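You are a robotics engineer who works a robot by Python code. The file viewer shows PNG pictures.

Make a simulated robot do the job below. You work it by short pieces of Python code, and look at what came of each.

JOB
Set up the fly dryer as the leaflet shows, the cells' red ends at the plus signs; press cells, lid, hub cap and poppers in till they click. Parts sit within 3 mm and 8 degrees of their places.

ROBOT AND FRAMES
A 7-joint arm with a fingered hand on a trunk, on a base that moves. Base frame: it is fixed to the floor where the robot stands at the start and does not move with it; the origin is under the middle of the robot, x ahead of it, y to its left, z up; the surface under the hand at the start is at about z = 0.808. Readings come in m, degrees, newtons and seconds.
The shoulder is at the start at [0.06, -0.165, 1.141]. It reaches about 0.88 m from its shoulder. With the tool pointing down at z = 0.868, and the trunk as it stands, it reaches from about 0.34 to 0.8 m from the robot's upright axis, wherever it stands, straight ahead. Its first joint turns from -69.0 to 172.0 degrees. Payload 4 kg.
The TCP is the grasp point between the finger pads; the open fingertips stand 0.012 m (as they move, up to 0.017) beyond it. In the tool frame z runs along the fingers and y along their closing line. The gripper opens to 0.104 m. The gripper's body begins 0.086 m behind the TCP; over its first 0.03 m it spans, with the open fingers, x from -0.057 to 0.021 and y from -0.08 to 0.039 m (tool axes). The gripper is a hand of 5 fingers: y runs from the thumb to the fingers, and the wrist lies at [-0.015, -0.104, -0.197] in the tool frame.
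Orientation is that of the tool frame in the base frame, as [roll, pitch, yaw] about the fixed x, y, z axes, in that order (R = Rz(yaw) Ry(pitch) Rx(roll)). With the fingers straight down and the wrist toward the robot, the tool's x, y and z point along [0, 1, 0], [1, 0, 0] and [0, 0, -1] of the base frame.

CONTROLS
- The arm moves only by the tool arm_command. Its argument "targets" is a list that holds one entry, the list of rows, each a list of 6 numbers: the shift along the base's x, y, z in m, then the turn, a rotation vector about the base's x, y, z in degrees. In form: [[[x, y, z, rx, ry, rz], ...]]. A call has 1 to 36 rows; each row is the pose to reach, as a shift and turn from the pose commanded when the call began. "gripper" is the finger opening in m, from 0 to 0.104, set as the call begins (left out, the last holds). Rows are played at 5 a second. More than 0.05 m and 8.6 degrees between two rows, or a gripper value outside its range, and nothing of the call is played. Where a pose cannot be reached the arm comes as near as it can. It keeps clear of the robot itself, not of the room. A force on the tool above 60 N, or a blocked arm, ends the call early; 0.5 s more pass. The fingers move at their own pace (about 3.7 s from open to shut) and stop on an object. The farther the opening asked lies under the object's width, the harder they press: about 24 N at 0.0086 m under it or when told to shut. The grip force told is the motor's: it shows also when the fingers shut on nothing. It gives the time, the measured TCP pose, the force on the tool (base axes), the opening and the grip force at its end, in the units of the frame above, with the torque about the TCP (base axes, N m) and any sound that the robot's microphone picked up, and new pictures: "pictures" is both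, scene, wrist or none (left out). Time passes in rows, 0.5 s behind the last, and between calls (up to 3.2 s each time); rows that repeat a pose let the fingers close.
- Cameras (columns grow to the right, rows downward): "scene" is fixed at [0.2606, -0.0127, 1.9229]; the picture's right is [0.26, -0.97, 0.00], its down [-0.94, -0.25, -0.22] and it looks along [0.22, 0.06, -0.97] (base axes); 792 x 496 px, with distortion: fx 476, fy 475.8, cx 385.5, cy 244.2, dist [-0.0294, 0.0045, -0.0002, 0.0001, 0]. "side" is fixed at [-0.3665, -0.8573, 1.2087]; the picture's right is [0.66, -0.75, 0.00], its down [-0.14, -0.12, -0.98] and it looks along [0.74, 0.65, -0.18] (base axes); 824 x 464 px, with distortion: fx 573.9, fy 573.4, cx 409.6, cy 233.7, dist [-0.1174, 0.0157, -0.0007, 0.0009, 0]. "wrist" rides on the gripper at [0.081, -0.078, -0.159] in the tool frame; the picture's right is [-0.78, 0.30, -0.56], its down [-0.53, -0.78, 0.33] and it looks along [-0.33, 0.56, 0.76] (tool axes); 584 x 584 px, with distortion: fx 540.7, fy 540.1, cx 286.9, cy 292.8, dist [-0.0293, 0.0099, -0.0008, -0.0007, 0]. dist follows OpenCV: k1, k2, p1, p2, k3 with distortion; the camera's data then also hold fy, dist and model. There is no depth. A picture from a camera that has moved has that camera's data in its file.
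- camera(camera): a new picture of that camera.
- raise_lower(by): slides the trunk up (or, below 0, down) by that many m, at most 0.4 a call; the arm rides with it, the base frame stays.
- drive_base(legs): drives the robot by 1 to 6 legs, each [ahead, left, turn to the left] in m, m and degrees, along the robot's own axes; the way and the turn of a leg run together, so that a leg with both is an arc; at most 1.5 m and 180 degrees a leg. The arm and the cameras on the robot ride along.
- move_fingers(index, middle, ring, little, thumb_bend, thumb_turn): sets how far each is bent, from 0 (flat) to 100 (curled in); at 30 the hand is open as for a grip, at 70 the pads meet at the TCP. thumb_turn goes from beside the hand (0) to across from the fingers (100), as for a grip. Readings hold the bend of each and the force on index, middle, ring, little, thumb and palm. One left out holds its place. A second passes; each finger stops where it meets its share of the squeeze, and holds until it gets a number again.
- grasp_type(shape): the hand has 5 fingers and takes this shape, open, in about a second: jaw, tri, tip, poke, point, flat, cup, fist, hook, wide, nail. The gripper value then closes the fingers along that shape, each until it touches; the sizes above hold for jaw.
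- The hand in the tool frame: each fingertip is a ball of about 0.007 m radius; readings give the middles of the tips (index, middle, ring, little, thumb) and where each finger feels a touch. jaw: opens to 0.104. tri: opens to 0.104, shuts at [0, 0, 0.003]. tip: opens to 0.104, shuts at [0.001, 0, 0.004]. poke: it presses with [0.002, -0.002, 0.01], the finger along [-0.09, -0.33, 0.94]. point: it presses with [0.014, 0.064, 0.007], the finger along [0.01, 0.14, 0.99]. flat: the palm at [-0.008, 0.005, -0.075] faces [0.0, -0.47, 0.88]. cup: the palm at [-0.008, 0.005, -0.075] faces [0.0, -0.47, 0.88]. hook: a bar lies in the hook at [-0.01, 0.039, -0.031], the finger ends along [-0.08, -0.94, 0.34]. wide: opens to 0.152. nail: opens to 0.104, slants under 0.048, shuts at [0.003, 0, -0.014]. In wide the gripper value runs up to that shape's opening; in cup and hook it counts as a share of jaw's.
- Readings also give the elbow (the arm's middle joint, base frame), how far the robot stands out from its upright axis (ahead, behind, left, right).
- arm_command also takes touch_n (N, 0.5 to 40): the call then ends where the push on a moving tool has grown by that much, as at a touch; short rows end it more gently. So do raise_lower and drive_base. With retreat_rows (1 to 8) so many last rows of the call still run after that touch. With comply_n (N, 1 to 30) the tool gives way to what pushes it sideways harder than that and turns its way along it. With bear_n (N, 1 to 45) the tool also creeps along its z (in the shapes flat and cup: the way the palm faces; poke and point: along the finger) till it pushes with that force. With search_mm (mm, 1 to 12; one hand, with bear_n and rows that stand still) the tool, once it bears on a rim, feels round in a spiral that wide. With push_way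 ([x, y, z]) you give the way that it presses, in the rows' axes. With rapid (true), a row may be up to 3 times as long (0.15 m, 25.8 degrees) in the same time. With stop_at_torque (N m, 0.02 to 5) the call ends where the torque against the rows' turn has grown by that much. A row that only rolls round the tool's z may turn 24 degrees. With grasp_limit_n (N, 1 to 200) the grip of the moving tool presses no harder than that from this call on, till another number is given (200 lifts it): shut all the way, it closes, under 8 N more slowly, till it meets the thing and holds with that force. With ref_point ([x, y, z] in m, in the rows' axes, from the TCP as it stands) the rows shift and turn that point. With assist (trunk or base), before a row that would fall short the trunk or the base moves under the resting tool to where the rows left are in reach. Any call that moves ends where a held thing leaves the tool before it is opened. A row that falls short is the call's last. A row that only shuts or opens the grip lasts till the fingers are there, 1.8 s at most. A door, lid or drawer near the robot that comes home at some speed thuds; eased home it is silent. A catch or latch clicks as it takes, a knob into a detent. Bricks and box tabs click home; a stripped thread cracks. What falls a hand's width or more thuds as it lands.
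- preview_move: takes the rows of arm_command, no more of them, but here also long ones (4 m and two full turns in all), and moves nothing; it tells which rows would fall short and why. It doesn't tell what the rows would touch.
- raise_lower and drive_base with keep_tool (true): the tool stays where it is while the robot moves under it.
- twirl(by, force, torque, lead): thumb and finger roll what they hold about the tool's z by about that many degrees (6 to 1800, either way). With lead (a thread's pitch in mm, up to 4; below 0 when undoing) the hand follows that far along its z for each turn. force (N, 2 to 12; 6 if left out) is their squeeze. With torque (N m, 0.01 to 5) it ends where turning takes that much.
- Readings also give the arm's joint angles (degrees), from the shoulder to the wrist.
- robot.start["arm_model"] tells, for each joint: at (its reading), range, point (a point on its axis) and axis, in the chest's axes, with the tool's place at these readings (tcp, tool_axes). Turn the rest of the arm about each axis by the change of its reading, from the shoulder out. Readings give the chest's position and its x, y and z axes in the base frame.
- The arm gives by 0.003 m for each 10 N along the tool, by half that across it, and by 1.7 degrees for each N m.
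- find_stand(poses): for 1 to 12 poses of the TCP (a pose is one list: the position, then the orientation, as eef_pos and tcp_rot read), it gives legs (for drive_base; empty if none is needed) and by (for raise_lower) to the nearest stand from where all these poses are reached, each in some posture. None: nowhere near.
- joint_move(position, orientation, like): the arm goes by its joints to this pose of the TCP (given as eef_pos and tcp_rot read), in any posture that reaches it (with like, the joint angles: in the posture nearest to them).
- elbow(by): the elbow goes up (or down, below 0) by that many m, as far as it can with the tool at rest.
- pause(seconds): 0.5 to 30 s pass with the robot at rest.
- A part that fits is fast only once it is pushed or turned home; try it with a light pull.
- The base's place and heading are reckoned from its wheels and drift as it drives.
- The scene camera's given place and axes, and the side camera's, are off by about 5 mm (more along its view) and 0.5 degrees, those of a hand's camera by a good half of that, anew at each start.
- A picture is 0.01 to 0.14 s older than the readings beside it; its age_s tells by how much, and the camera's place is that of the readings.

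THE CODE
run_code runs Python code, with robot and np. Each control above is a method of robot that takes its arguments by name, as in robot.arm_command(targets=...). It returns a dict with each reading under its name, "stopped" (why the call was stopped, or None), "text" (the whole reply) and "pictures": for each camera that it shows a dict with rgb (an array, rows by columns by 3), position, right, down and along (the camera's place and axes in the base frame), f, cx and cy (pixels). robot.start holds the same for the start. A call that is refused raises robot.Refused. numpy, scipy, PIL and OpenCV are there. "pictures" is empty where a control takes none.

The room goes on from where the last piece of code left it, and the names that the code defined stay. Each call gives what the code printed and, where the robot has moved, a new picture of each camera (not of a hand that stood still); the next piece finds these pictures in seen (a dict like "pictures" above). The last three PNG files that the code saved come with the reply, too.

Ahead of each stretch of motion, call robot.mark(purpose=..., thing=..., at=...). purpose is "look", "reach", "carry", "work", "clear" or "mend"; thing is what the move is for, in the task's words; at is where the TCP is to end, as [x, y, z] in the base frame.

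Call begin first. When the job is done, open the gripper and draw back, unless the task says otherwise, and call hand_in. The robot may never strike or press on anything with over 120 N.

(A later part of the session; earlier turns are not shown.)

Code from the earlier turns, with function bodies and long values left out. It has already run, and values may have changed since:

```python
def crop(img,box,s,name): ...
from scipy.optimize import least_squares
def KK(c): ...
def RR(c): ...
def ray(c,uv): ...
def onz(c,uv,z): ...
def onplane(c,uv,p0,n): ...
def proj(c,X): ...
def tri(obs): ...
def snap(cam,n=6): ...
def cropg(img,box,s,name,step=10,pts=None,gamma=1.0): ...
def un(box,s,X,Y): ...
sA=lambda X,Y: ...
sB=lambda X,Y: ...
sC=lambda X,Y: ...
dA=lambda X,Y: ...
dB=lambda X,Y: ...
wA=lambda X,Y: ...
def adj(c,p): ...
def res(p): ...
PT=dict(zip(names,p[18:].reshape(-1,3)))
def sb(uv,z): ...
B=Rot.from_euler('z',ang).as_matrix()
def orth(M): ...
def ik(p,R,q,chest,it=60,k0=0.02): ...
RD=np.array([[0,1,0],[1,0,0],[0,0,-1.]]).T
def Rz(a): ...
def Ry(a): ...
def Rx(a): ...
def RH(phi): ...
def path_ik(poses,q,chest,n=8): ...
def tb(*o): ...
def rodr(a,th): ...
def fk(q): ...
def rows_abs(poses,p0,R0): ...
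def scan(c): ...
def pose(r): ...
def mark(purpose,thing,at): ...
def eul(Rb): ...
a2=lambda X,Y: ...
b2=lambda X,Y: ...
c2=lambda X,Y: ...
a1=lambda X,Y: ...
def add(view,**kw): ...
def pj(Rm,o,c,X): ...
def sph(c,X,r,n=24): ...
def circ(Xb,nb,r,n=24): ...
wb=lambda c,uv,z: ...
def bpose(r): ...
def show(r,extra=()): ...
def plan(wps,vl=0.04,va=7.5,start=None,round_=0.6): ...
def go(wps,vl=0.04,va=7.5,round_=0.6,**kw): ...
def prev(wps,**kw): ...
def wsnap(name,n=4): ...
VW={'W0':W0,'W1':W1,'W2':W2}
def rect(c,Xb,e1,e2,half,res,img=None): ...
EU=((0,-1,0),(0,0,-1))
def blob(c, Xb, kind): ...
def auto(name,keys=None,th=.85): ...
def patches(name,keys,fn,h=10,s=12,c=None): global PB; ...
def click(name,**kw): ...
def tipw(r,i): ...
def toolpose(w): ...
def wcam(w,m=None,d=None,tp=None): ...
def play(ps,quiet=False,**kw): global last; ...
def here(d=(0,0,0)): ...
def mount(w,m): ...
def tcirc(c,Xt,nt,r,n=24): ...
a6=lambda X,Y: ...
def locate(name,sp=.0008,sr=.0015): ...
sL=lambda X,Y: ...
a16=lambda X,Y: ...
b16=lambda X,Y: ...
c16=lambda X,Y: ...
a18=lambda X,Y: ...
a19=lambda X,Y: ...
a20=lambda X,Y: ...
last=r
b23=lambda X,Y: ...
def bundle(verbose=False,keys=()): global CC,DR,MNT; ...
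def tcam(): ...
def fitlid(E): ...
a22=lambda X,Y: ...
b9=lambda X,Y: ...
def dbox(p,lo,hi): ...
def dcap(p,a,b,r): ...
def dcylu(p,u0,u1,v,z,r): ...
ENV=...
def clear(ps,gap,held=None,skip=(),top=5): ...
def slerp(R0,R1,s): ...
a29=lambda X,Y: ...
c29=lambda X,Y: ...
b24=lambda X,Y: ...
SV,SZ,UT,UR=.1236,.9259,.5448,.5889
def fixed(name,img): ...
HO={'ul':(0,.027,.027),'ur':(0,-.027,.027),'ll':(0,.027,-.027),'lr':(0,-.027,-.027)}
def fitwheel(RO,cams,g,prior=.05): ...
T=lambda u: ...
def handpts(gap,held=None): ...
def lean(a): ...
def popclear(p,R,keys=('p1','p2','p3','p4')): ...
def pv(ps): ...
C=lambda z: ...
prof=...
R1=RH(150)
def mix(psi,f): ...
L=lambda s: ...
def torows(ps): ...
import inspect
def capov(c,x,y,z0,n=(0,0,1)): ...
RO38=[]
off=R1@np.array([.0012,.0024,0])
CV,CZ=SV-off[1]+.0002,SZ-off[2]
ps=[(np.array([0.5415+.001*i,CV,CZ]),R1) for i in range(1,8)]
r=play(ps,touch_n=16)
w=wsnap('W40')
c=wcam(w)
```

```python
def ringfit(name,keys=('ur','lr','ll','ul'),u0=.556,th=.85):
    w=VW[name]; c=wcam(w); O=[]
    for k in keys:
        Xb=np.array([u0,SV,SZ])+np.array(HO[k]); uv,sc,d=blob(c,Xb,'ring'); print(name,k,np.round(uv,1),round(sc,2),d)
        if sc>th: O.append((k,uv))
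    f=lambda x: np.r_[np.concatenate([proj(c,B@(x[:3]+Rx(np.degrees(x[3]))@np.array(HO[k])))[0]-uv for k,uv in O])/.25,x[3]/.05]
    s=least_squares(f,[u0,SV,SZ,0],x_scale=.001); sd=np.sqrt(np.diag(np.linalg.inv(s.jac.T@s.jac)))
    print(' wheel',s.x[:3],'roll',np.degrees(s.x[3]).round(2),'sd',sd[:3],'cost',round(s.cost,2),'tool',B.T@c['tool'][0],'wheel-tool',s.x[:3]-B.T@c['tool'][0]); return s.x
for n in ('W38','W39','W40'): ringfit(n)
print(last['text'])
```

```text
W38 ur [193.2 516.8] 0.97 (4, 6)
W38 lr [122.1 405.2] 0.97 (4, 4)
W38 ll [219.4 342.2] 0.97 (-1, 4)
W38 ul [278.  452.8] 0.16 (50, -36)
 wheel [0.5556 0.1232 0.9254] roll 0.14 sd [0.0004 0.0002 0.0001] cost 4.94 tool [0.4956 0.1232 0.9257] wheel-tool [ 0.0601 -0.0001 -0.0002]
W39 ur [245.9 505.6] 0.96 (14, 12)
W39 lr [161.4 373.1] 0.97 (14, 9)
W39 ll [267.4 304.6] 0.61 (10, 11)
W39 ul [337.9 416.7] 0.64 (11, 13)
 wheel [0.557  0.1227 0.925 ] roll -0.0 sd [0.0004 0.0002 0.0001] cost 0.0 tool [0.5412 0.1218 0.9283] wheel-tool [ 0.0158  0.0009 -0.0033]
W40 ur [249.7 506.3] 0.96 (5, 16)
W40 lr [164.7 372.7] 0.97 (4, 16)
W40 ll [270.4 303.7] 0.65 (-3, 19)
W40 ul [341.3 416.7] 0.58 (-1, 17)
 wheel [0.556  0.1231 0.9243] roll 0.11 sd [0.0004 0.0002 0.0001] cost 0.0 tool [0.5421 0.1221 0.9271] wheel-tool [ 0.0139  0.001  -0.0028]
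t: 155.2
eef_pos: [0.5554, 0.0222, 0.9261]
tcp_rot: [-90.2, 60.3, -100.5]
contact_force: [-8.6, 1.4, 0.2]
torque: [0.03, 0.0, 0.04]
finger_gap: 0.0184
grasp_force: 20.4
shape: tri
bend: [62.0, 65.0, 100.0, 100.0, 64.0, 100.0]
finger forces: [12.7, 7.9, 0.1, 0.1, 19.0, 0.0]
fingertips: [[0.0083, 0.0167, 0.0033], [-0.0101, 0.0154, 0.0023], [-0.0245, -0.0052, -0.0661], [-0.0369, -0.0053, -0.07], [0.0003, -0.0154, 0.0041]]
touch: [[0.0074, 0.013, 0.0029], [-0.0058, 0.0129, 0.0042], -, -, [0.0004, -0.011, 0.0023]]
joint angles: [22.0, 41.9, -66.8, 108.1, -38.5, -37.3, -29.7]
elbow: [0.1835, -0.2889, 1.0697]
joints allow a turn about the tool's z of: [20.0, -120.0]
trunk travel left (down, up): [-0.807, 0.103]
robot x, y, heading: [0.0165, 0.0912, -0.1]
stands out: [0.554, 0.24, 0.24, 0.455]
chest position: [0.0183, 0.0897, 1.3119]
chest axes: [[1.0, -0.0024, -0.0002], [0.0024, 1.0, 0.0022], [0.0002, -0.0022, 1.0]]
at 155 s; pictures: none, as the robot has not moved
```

```python
ps=[(np.array([0.5485+.001*i,CV,CZ]),R1) for i in range(1,7)]
r=play(ps,touch_n=10)
print([l for l in r['text'].split('\n') if 'heard' in l or 'sound' in l])
w=wsnap('W41'); c=wcam(w); ringfit('W41',('ur','lr'))
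cropg(w['rgb'],(190,315,355,470),6,'a.png',step=10,pts=capov(c,.0012,.0024,-.0048),gamma=.7)
```

```text
t 156.6 p [0.5431 0.1242 0.9273] dp [-0.0114  0.0018 -0.0008] dR [0.4 0.  0.3] F [-14.4  -1.2   0.4] T [-0.   -0.05  0.01] gap 0.0185 gf 20.1 stopped None
  q [22.3, 41.7, -66.8, 107.6, -38.2, -36.8, -29.7] elbow [ 0.2354 -0.2478  1.0676] tips [0.0092, 0.0166, 0.0028] [-0.0101, 0.0154, 0.0023] [0.0003, -0.0154, 0.0041] ff [13.0, 8.2, 0.0, 0.0, 21.0, 0.0] bend [63.0, 65.0, 100.0, 100.0, 64.0, 100.0]
  > touch: [[0.0066, 0.0129, 0.003], [-0.0049, 0.0124, 0.005], -, -, [-0.0005, -0.0106, 0.0036]]
  > joints allow a turn about the tool's z of: [20.0, -120.0]
  > heard: snap
['heard: snap']
W41 ur [251.6 508.2] 0.96 (5, 8)
W41 lr [165.6 373.5] 0.97 (4, 7)
 wheel [0.5563 0.1233 0.9253] roll 0.11 sd [0.0004 0.0002 0.0001] cost 0.0 tool [0.5442 0.1229 0.9277] wheel-tool [ 0.0121  0.0004 -0.0025]
at 157 s; pictures: scene, wrist, side, a.png
```

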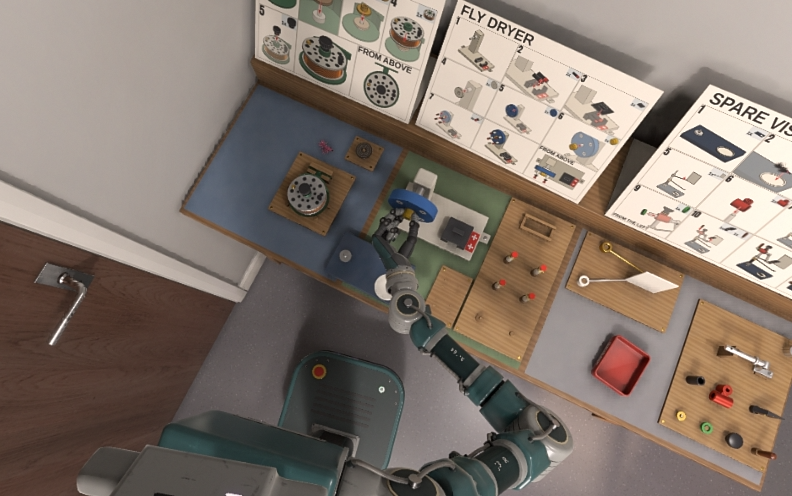

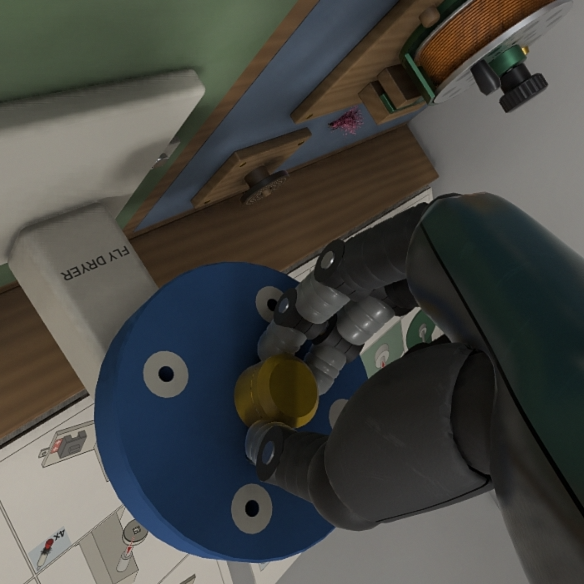

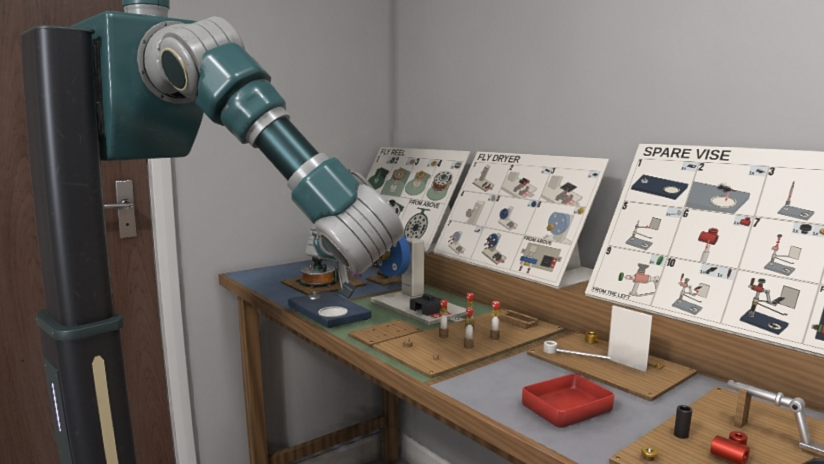

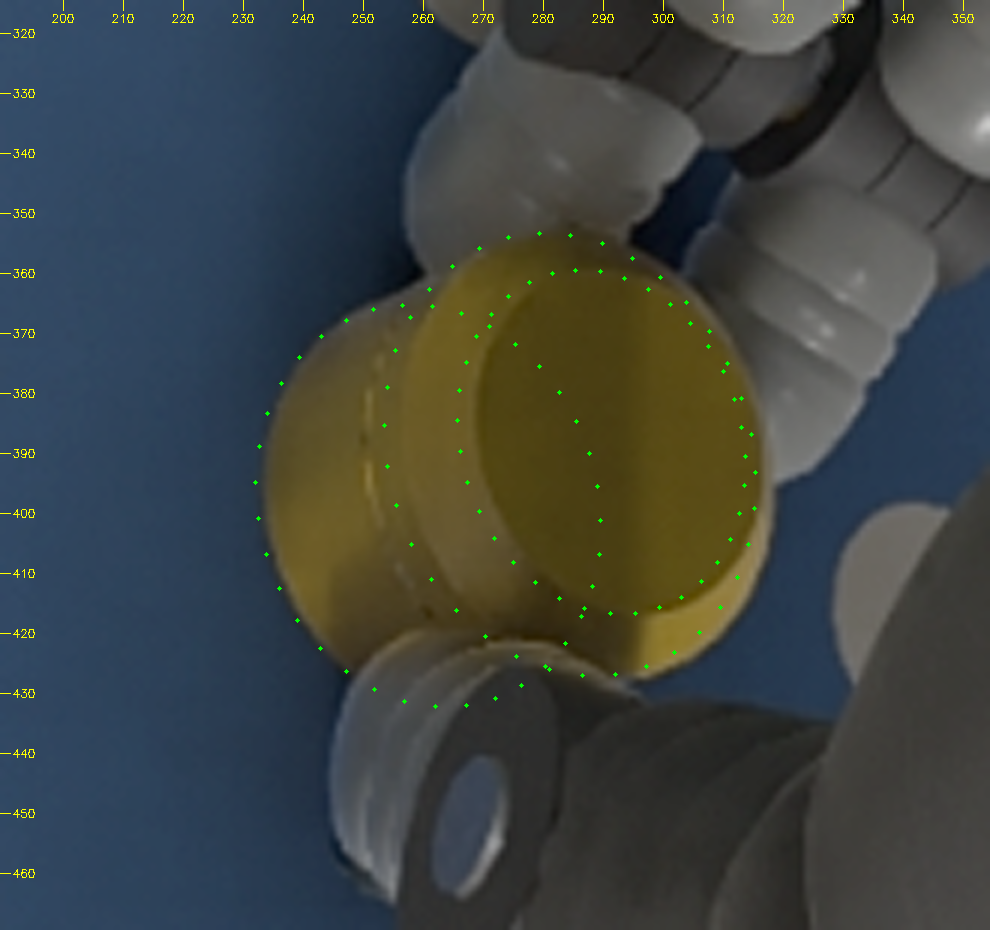

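```python
mark('work','hub cap',(0.5395,CV,CZ))
ps=[(np.array([u,CV,CZ]),R1) for u in (.549,.544,.5415,.5395,.5395,.5395)]
r=play(ps); print(B.T@np.array(r['mean force']) if 'mean force' in r else None)
w=wsnap('W42'); c=wcam(w); ringfit('W42',('ur','lr'))
cropg(w['rgb'],(190,315,355,470),6,'a.png',step=10,pts=capov(c,.0012,.0024,-.0048),gamma=.7)
```

```text
t 157.9 p [0.5418 0.1227 0.9278] dp [ 0.0023  0.0004 -0.0003] dR [ 0.3 -0.1 -0.2] F [ 6.4  1.9 -2.1] T [0.03 0.02 0.09] gap 0.018 gf 20.2 stopped None
  q [21.3, 41.9, -66.6, 108.8, -39.1, -38.0, -29.9] elbow [ 0.2285 -0.2499  1.0657] tips [0.0086, 0.0171, 0.0042] [-0.0107, 0.0166, 0.0033] [0.0004, -0.0151, 0.0026] ff [12.6, 7.4, 0.0, 0.1, 15.8, 0.0] bend [62.0, 64.0, 100.0, 100.0, 64.0, 100.0]
  > mean force: [5.49, 0.51, -2.25]
  > touch: [[0.0069, 0.0137, 0.0034], [-0.0065, 0.0116, 0.0038], -, -, [-0.001, -0.0099, 0.0034]]
  > joints allow a turn about the tool's z of: [20.0, -160.0]
[ 5.3057  1.5001 -2.25  ]
W42 ur [248.8 505.6] 0.96 (9, 7)
W42 lr [164.4 372.2] 0.97 (8, 5)
 wheel [0.5566 0.123  0.9255] roll 0.11 sd [0.0004 0.0002 0.0001] cost 0.0 tool [0.5423 0.1219 0.9284] wheel-tool [ 0.0143  0.0012 -0.0029]
at 158 s; pictures: scene, wrist, side, a.png
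```

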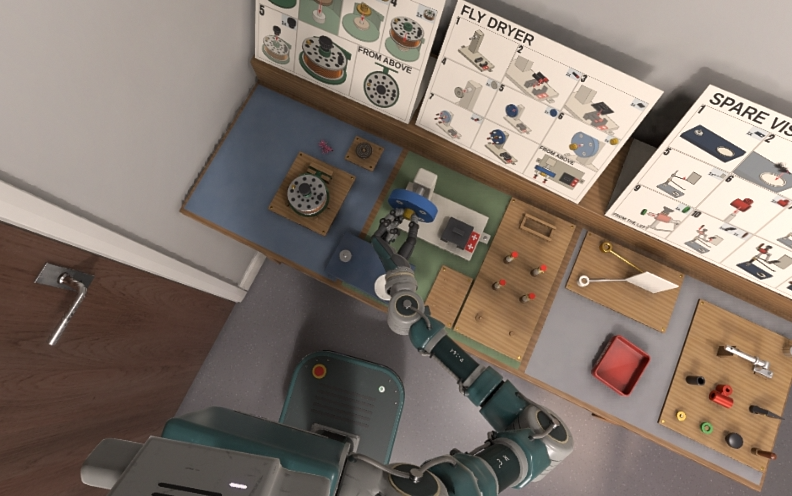

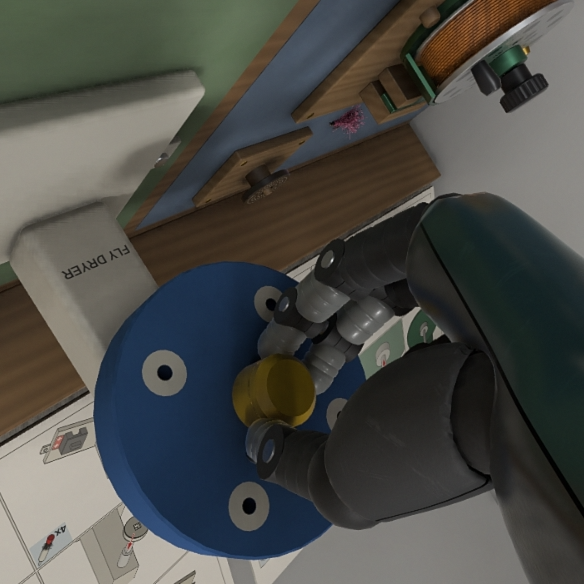

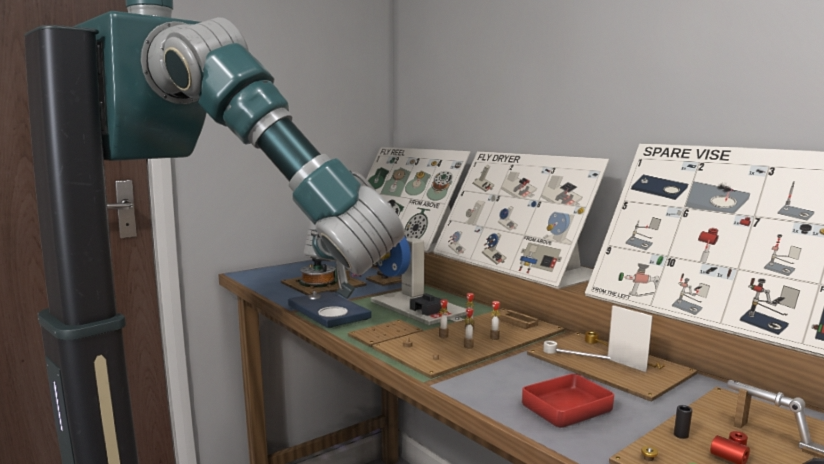

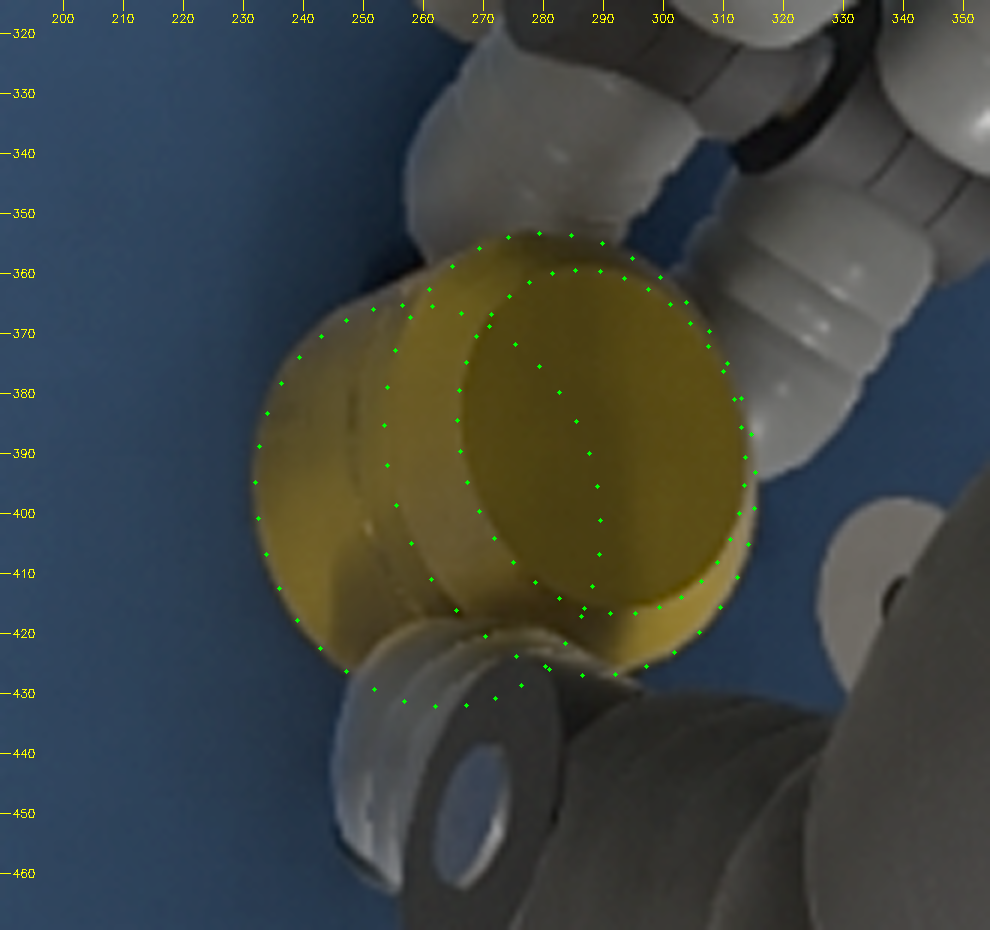

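```python
print([k for k in VW])
best=[]
for n,w in VW.items():
    if n[0]!='W': continue
    c=wcam(w)
    for k in ('p1','p2','p3','p4'):
        X=PT[k]-np.array([0,0,.025]); Y=RR(c)@(X-c['position'])
        if Y[2]>0 and max(abs(Y[:2]/Y[2]))<.5: best.append((round(Y[2],3),n,k,proj(c,X)[0].round()))
best.sort(); print(best[:20])
d=snap('side',6); cropg(d['rgb'],(420,280,520,360),10,'a.png',step=10)
s=snap('scene',6); cropg(s['rgb'],(470,115,600,205),8,'b.png',step=10)
```

```text
['W0', 'W1', 'W2', 'W3', 'W4', 'W5', 'W6', 'W7', 'W8', 'W9', 'W10', 'W11', 'W12', 'W13', 'W14', 'W15', 'W16', 'W17', 'W18', 'W19', 'W20', 'W21', 'W22', 'W23', 'W24', 'W25', 'W26', 'W27', 'W28', 'W29', 'W30', 'W31', 'W32', 'W33', 'W34', 'W35', 'W36', 'W37', 'W38', 'W39', 'W40', 'W41', 'W42']
[(np.float64(0.118), 'W37', 'p3', array([152., 516.])), (np.float64(0.134), 'W37', 'p2', array([ 34., 125.])), (np.float64(0.157), 'W37', 'p4', array([256., 276.])), (np.float64(0.179), 'W36', 'p3', array([ 64., 526.])), (np.float64(0.219), 'W28', 'p3', array([467., 281.])), (np.float64(0.219), 'W36', 'p4', array([154., 352.])), (np.float64(0.225), 'W26', 'p1', array([547., 544.])), (np.float64(0.228), 'W25', 'p1', array([541., 546.])), (np.float64(0.232), 'W13', 'p1', array([537., 524.])), (np.float64(0.233), 'W24', 'p1', array([520., 549.])), (np.float64(0.238), 'W27', 'p3', array([428., 298.])), (np.float64(0.239), 'W27', 'p4', array([510., 431.])), (np.float64(0.245), 'W4', 'p3', array([551., 296.])), (np.float64(0.245), 'W5', 'p3', array([548., 295.])), (np.float64(0.265), 'W28', 'p1', array([526., 226.])), (np.float64(0.268), 'W3', 'p3', array([491., 310.])), (np.float64(0.284), 'W27', 'p1', array([489., 244.])), (np.float64(0.284), 'W4', 'p1', array([553., 195.])), (np.float64(0.284), 'W5', 'p1',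 array([550., 193.])), (np.float64(0.307), 'W3', 'p1', array([501., 213.]))]
at 158 s; pictures: a.png, b.png
```

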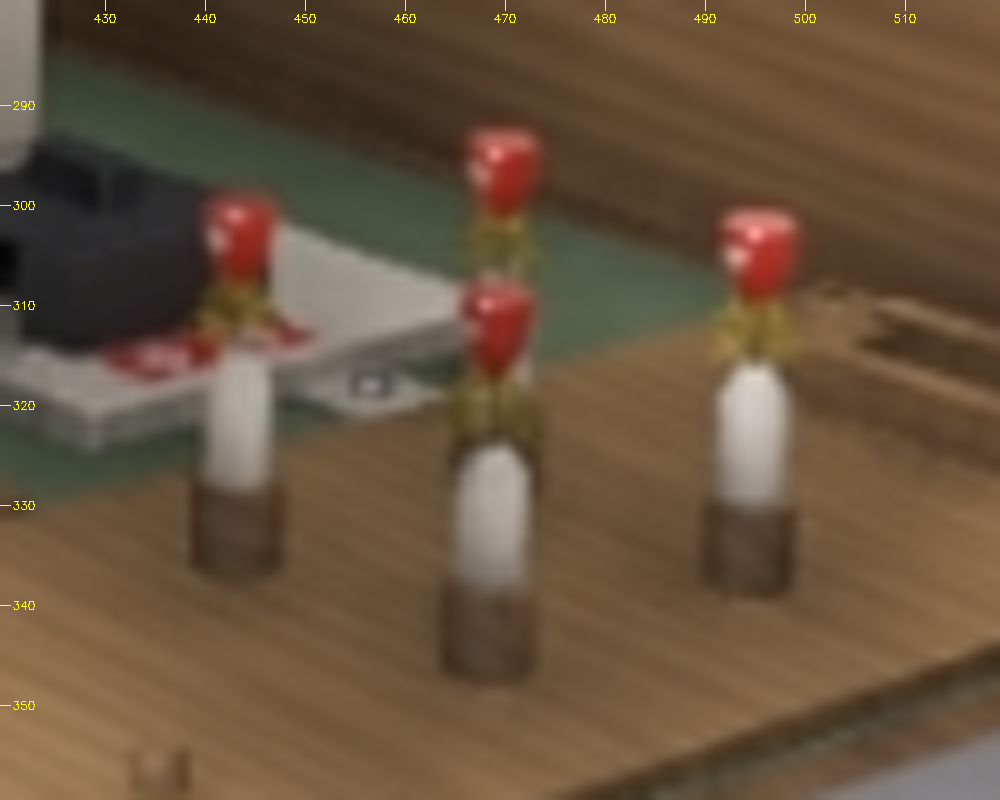

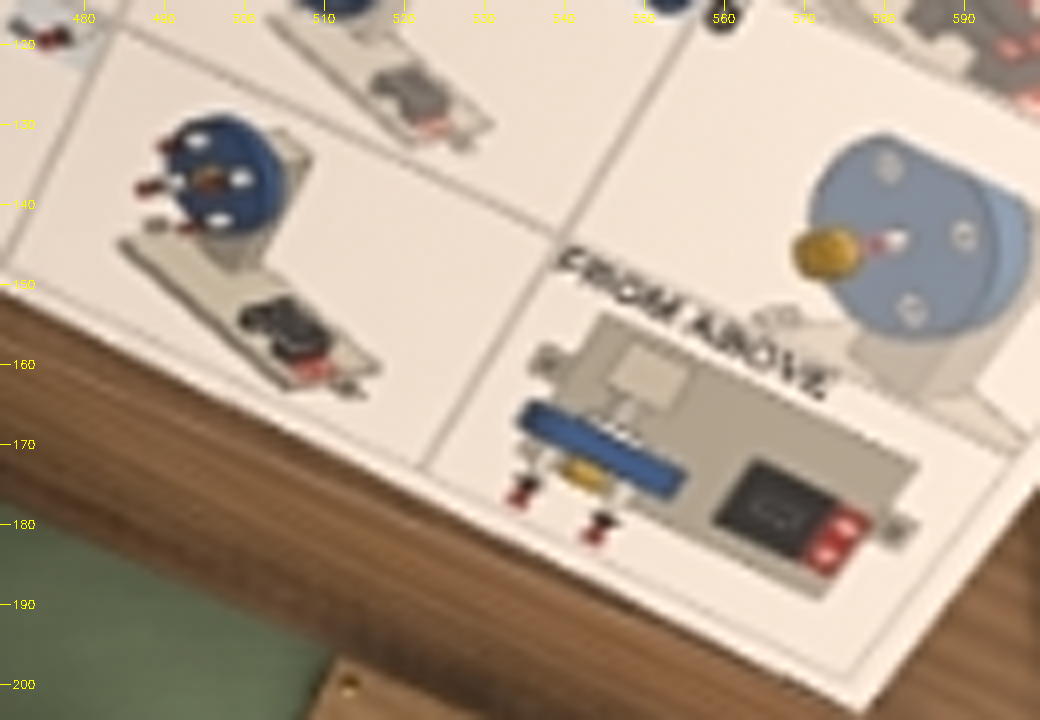

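```python
cropg(VW['W37']['rgb'],(0,0,584,584),2,'a.png',step=50)
cropg(VW['W36']['rgb'],(0,200,300,584),3,'b.png',step=50)
cropg(VW['W38']['rgb'],(0,480,130,584),8,'c.png',step=20)
```

```text
at 158 s; pictures: a.png, b.png, c.png
```

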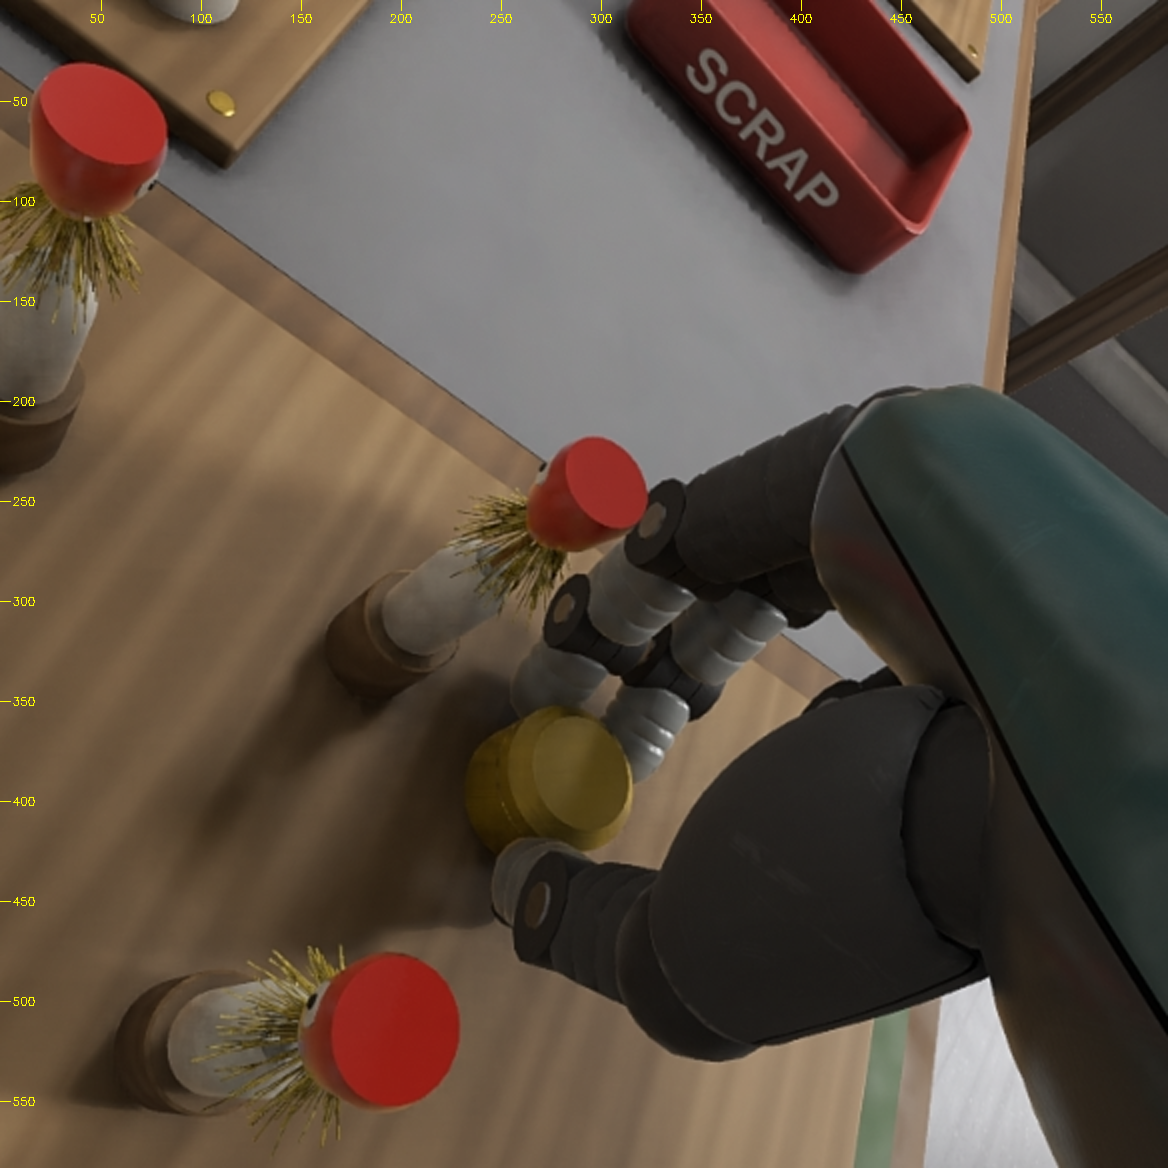

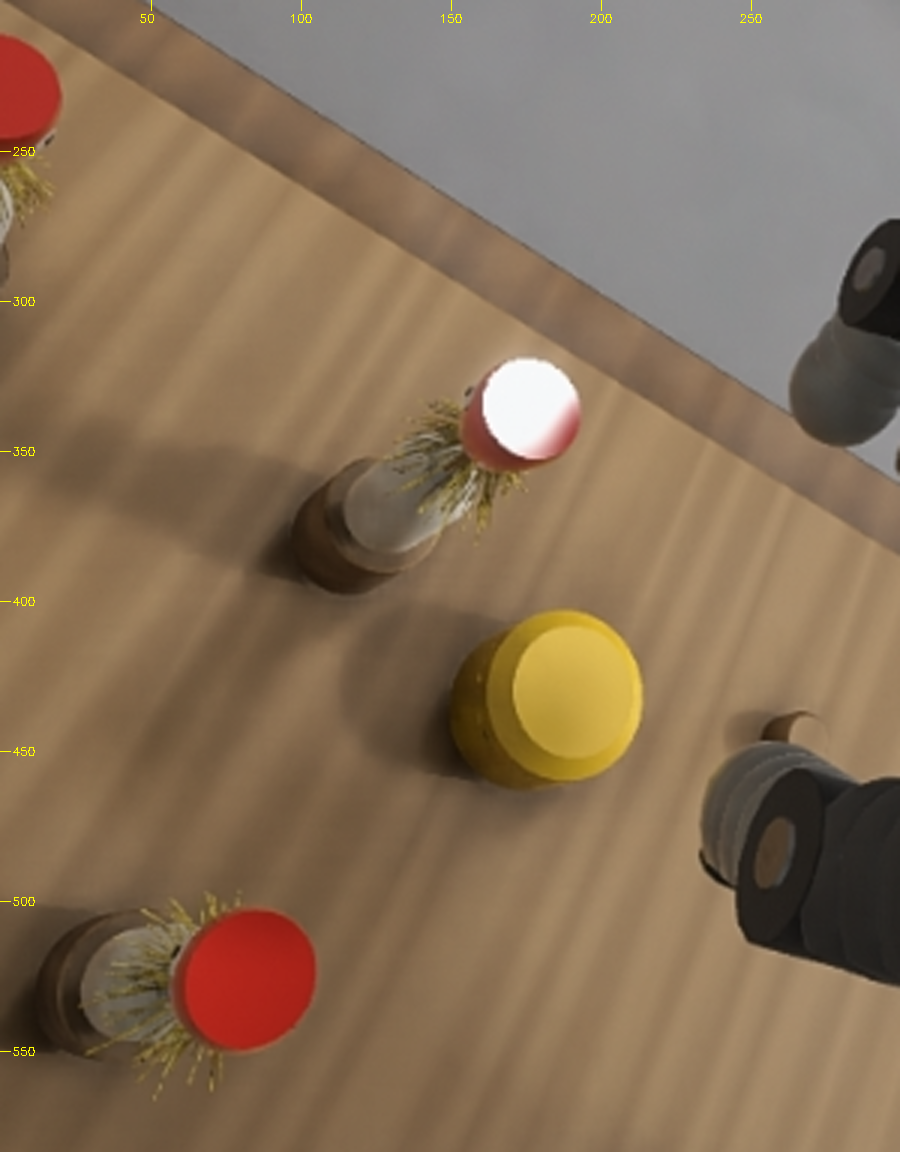

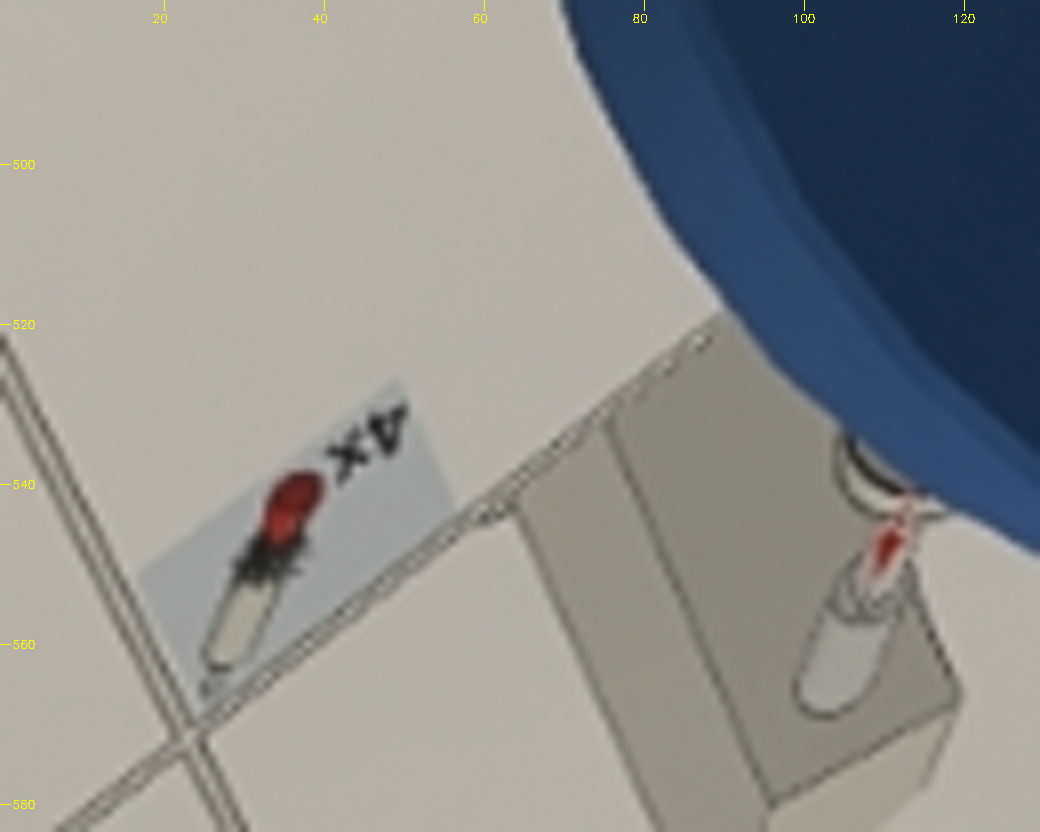

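```python
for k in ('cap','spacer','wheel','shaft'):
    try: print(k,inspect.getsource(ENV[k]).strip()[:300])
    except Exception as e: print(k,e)
def ucyl(v,z,r,u0,u1):
    def f(q):
        a=np.hypot(q[1]-v,q[2]-z)-r; b=max(u0-q[0],q[0]-u1)
        return np.hypot(max(a,0),max(b,0))+min(max(a,b),0)
    return f
for k in ('spacer','shaft'): ENV.pop(k,None)
ENV['cap']=ucyl(SV,SZ,.013,.537,.557); ENV['wheel']=ucyl(SV,SZ,.055,.556,.575)
WC=np.array([.5562,.1232,.9255])
POP={k:B.T@PT[k] for k in ('p1','p2','p3','p4')}
for k in POP:
    for psi in (45,60,75,90,105,120):
        p=np.r_[POP[k][:2],.844]; R=Rz(psi)@RD
        print(k,psi,end=' '); pv([((.49,.12,.94),R1),(p+[0,0,.08],R),(p,R)]); clear([(p,R)],.03,skip=(k,'bench'),top=2)
```

```text
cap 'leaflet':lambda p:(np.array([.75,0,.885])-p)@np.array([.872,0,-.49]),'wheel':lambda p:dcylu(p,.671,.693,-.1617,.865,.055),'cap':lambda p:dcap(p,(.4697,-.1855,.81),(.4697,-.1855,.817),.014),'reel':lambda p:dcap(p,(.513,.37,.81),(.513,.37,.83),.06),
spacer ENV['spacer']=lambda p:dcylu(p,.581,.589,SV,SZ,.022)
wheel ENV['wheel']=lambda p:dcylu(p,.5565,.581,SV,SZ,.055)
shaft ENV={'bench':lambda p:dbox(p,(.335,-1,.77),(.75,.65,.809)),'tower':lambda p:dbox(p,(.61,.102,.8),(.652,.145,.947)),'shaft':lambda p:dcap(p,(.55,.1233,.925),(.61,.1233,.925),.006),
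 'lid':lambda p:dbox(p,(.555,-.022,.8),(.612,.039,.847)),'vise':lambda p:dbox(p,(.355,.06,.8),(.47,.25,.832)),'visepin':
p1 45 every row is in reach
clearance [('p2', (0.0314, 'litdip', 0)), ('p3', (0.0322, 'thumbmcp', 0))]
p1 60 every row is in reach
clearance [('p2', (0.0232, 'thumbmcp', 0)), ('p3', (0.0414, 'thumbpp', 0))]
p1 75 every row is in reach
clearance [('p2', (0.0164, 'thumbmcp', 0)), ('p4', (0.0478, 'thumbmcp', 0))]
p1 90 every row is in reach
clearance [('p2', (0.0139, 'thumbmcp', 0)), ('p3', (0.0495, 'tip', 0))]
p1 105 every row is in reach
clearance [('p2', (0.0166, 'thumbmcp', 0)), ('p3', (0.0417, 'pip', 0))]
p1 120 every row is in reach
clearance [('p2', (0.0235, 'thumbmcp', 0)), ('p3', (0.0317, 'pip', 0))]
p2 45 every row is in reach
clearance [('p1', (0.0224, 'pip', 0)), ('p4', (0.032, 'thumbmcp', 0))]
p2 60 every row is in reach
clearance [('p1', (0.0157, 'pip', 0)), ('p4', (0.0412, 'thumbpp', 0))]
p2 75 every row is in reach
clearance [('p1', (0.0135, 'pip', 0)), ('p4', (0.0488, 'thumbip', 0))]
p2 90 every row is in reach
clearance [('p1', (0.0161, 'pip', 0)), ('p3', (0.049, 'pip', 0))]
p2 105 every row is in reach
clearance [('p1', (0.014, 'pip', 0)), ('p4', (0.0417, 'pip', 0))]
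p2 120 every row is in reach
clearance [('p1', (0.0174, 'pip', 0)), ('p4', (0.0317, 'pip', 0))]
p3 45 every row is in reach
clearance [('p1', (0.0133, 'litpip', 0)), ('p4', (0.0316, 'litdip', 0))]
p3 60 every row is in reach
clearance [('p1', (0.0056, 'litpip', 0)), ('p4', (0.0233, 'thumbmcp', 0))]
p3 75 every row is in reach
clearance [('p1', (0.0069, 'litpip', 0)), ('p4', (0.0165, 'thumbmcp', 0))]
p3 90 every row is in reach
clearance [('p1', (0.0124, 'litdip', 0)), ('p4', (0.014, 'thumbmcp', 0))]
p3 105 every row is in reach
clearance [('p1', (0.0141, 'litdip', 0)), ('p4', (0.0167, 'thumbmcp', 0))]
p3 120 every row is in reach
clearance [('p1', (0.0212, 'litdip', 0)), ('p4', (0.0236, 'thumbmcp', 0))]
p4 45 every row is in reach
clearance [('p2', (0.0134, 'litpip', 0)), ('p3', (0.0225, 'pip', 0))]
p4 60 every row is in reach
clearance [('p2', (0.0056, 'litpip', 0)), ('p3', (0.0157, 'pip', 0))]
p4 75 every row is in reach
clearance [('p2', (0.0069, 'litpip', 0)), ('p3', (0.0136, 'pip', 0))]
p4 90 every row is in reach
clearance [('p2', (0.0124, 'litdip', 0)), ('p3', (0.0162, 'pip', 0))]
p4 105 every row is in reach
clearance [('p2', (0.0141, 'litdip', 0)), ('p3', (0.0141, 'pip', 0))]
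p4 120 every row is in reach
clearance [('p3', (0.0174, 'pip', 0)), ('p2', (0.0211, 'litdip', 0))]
at 158 s; pictures: scene, wrist, side
```

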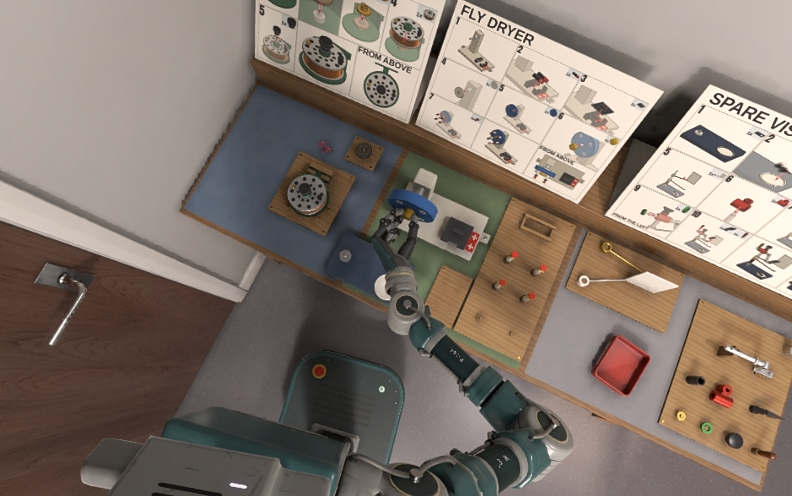

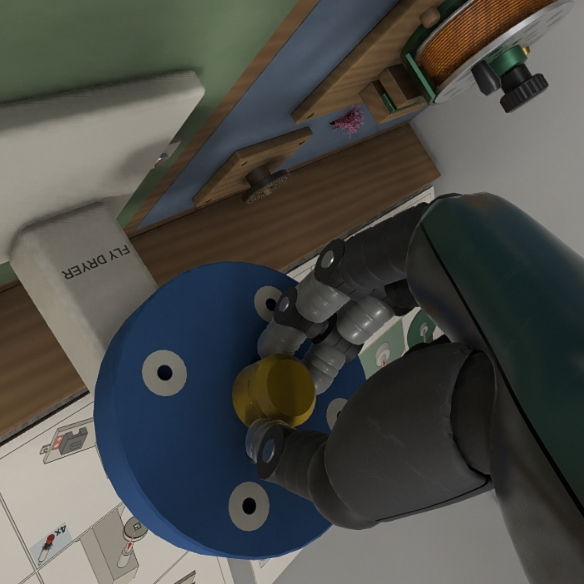

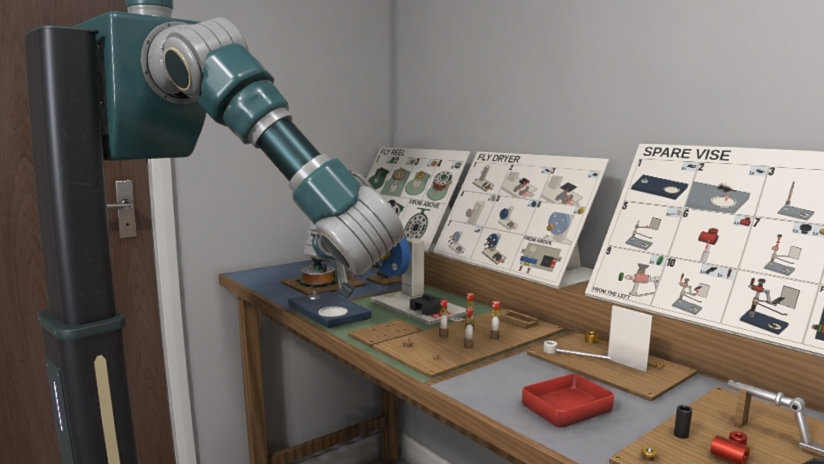

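```python
for k in ('lr','ur','ll','ul'):
    for phi in (105,120,135,150,165):
        p=WC+HO[k]+np.array([-.017,0,0]); R=RH(phi); p=p-R@np.array([0,.002,0])
        print(k,phi,end=' '); pv([(p-[.06,0,0],R),(p+[.012,0,0],R)]); clear([(p,R),(p-[.03,0,0],R),(p-[.06,0,0],R)],.02,skip=('wheel',),top=3)
```

```text
lr 105 every row is in reach
clearance [('cap', (0.0126, 'thumbtip', 0)), ('vise', (0.0226, 'pip', 2)), ('bench', (0.0456, 'pip', 2))]
lr 120 every row is in reach
clearance [('cap', (0.0175, 'thumbtip', 0)), ('vise', (0.0231, 'pip', 1)), ('bench', (0.0461, 'pip', 0))]
lr 135 every row is in reach
clearance [('cap', (0.0133, 'tip', 0)), ('vise', (0.026, 'pip', 2)), ('bench', (0.049, 'pip', 2))]
lr 150 every row is in reach
clearance [('cap', (0.0089, 'tip', 0)), ('bench', (0.0274, 'cam', 1)), ('vise', (0.0309, 'pip', 2))]
lr 165 every row is in reach
clearance [('bench', (-0.0021, 'cam', 0)), ('cap', (0.0049, 'tip', 0)), ('vise', (0.0364, 'mcp', 0))]
ur 105 every row is in reach
clearance [('cap', (0.0007, 'tip', 0)), ('tower', (0.0608, 'tip', 0)), ('vise', (0.0766, 'pip', 2))]
ur 120 every row is in reach
clearance [('cap', (0.0018, 'tip', 0)), ('tower', (0.0608, 'tip', 0)), ('vise', (0.0771, 'pip', 1))]
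ur 135 every row is in reach
clearance [('cap', (0.0045, 'dip', 0)), ('tower', (0.0608, 'tip', 0)), ('vise', (0.08, 'pip', 2))]
ur 150 every row is in reach
clearance [('cap', (0.002, 'tip', 0)), ('tower', (0.0608, 'tip', 0)), ('bench', (0.0814, 'cam', 1))]
ur 165 every row is in reach
clearance [('cap', (0.0007, 'tip', 0)), ('bench', (0.0519, 'cam', 0)), ('vise', (0.0607, 'cam', 0))]
ll 105 every row is in reach
clearance [('cap', (0.0025, 'thumbtip', 0)), ('visepin', (0.0215, 'mcp', 1)), ('vise', (0.0226, 'pip', 2))]
ll 120 every row is in reach
clearance [('cap', (-0.0007, 'thumbtip', 0)), ('vise', (0.0231, 'pip', 1)), ('visepin', (0.0321, 'mcp', 1))]
ll 135 every row is in reach
clearance [('cap', (-0.0018, 'thumbtip', 0)), ('vise', (0.026, 'pip', 2)), ('visepin', (0.0368, 'pip', 2))]
ll 150 every row is in reach
clearance [('cap', (-0.0004, 'thumbtip', 0)), ('vise', (0.0137, 'cam', 0)), ('bench', (0.0274, 'cam', 1))]
ll 165 every row is in reach
clearance [('vise', (-0.0147, 'cam', 0)), ('bench', (-0.0021, 'cam', 0)), ('cap', (0.0029, 'thumbtip', 0))]
ul 105 every row is in reach
clearance [('cap', (0.0039, 'tip', 0)), ('tower', (0.0608, 'tip', 0)), ('visepin', (0.0732, 'mcp', 1))]
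ul 120 every row is in reach
clearance [('cap', (0.0078, 'tip', 0)), ('tower', (0.061, 'tip', 0)), ('visepin', (0.0759, 'pip', 2))]
ul 135 every row is in reach
clearance [('cap', (0.0123, 'tip', 0)), ('tower', (0.0615, 'tip', 0)), ('visepin', (0.0744, 'pip', 2))]
ul 150 every row is in reach
clearance [('cap', (0.0165, 'thumbtip', 0)), ('tower', (0.0614, 'thumbtip', 0)), ('vise', (0.0625, 'cam', 0))]
ul 165 every row is in reach
clearance [('cap', (0.0116, 'thumbtip', 0)), ('vise', (0.0309, 'cam', 0)), ('bench', (0.0519, 'cam', 0))]
at 158 s; pictures: scene, wrist, side
```

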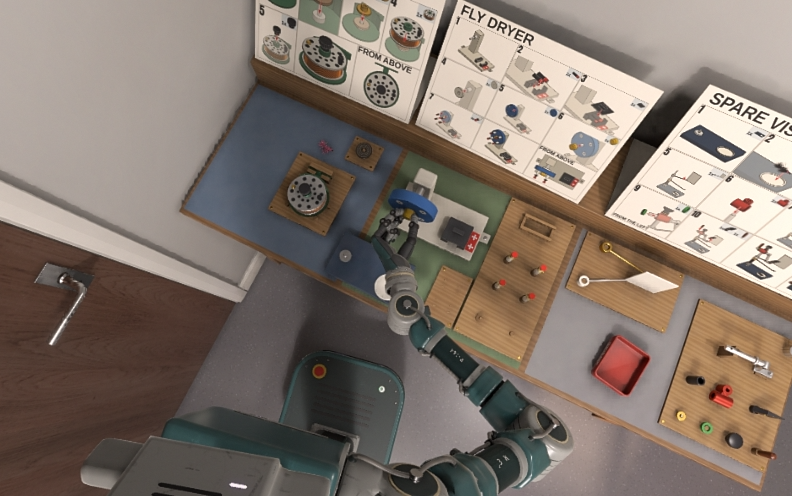

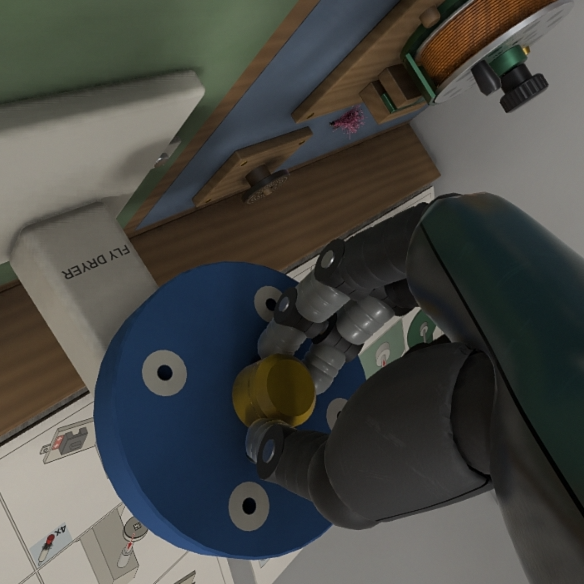

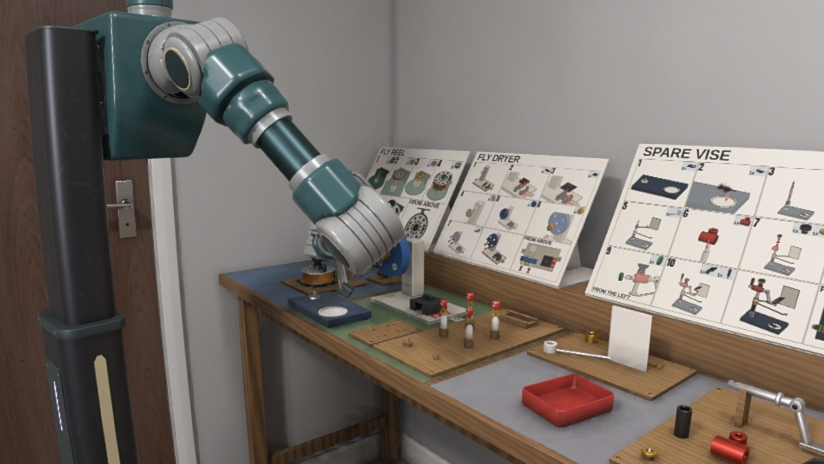

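```python
mark('clear','hub cap',(0.505,CV,CZ))
r=play([here()]+plan([((.505,CV,CZ),R1,.018)],round_=.4),gripper=.03)
w=wsnap('W43')
RP=Rz(110)@RD
def pickp(k,z,off=(0,.002,0),R=None):
    R=RP if R is None else R
    return np.r_[POP[k][:2],z]-R@np.array(off)
wps=[((.485,.04,.945),slerp(R1,RP,.3)),(pickp('p3',.935),RP),(pickp('p3',.905),RP,.02)]
ps=plan(wps); clear(ps,.03); prev(wps)
ringfit('W43')
cropg(w['rgb'],(60,290,340,570),4,'a.png',step=20)
```

```text
t 161.1 p [0.504  0.1226 0.9267] dp [-0.001   0.0003 -0.0014] dR [ 0.3 -0.1  0. ] F [-0.  -0.5  0.3] T [-0.    0.01  0.03] gap 0.0307 gf 0.1 stopped None
  q [17.0, 42.7, -66.9, 113.2, -42.5, -41.0, -30.0] elbow [ 0.2116 -0.2578  1.0648] tips [0.0094, 0.0228, 0.0036] [-0.009, 0.0224, 0.0041] [0.0001, -0.0225, 0.0032] ff [0.0, 0.0, 0.1, 0.1, 0.1, 0.1] bend [58.0, 58.0, 95.0, 97.0, 58.0, 100.0]
  > joints allow a turn about the tool's z of: [20.0, -160.0]
clearance [('p3', (0.0176, 'tip', 16)), ('cap', (0.0234, 'tip', 0)), ('p4', (0.0381, 'thumbtip', 16)), ('wheel', (0.0405, 'thumbtip', 0)), ('p1', (0.0535, 'thumbtip', 16))]
17 every row is in reach
fingertips at the last pose, as now bent (base frame): [[0.463, -0.197, 0.901], [0.481, -0.193, 0.901], [0.502, -0.22, 0.96], [0.513, -0.219, 0.967], [0.48, -0.24, 0.902]]
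W43 ur [201.8 508.6] 0.97 (8, 12)
W43 lr [128.4 393.5] 0.97 (8, 10)
W43 ll [227.1 330.1] 0.97 (3, 11)
W43 ul [290.1 430.2] 0.96 (4, 9)
 wheel [0.5553 0.1226 0.9248] roll 0.05 sd [0.0003 0.0002 0.0001] cost 6.2 tool [0.505  0.1217 0.9278] wheel-tool [ 0.0503  0.0009 -0.0031]
at 161 s; pictures: scene, wrist, side, a.png
```

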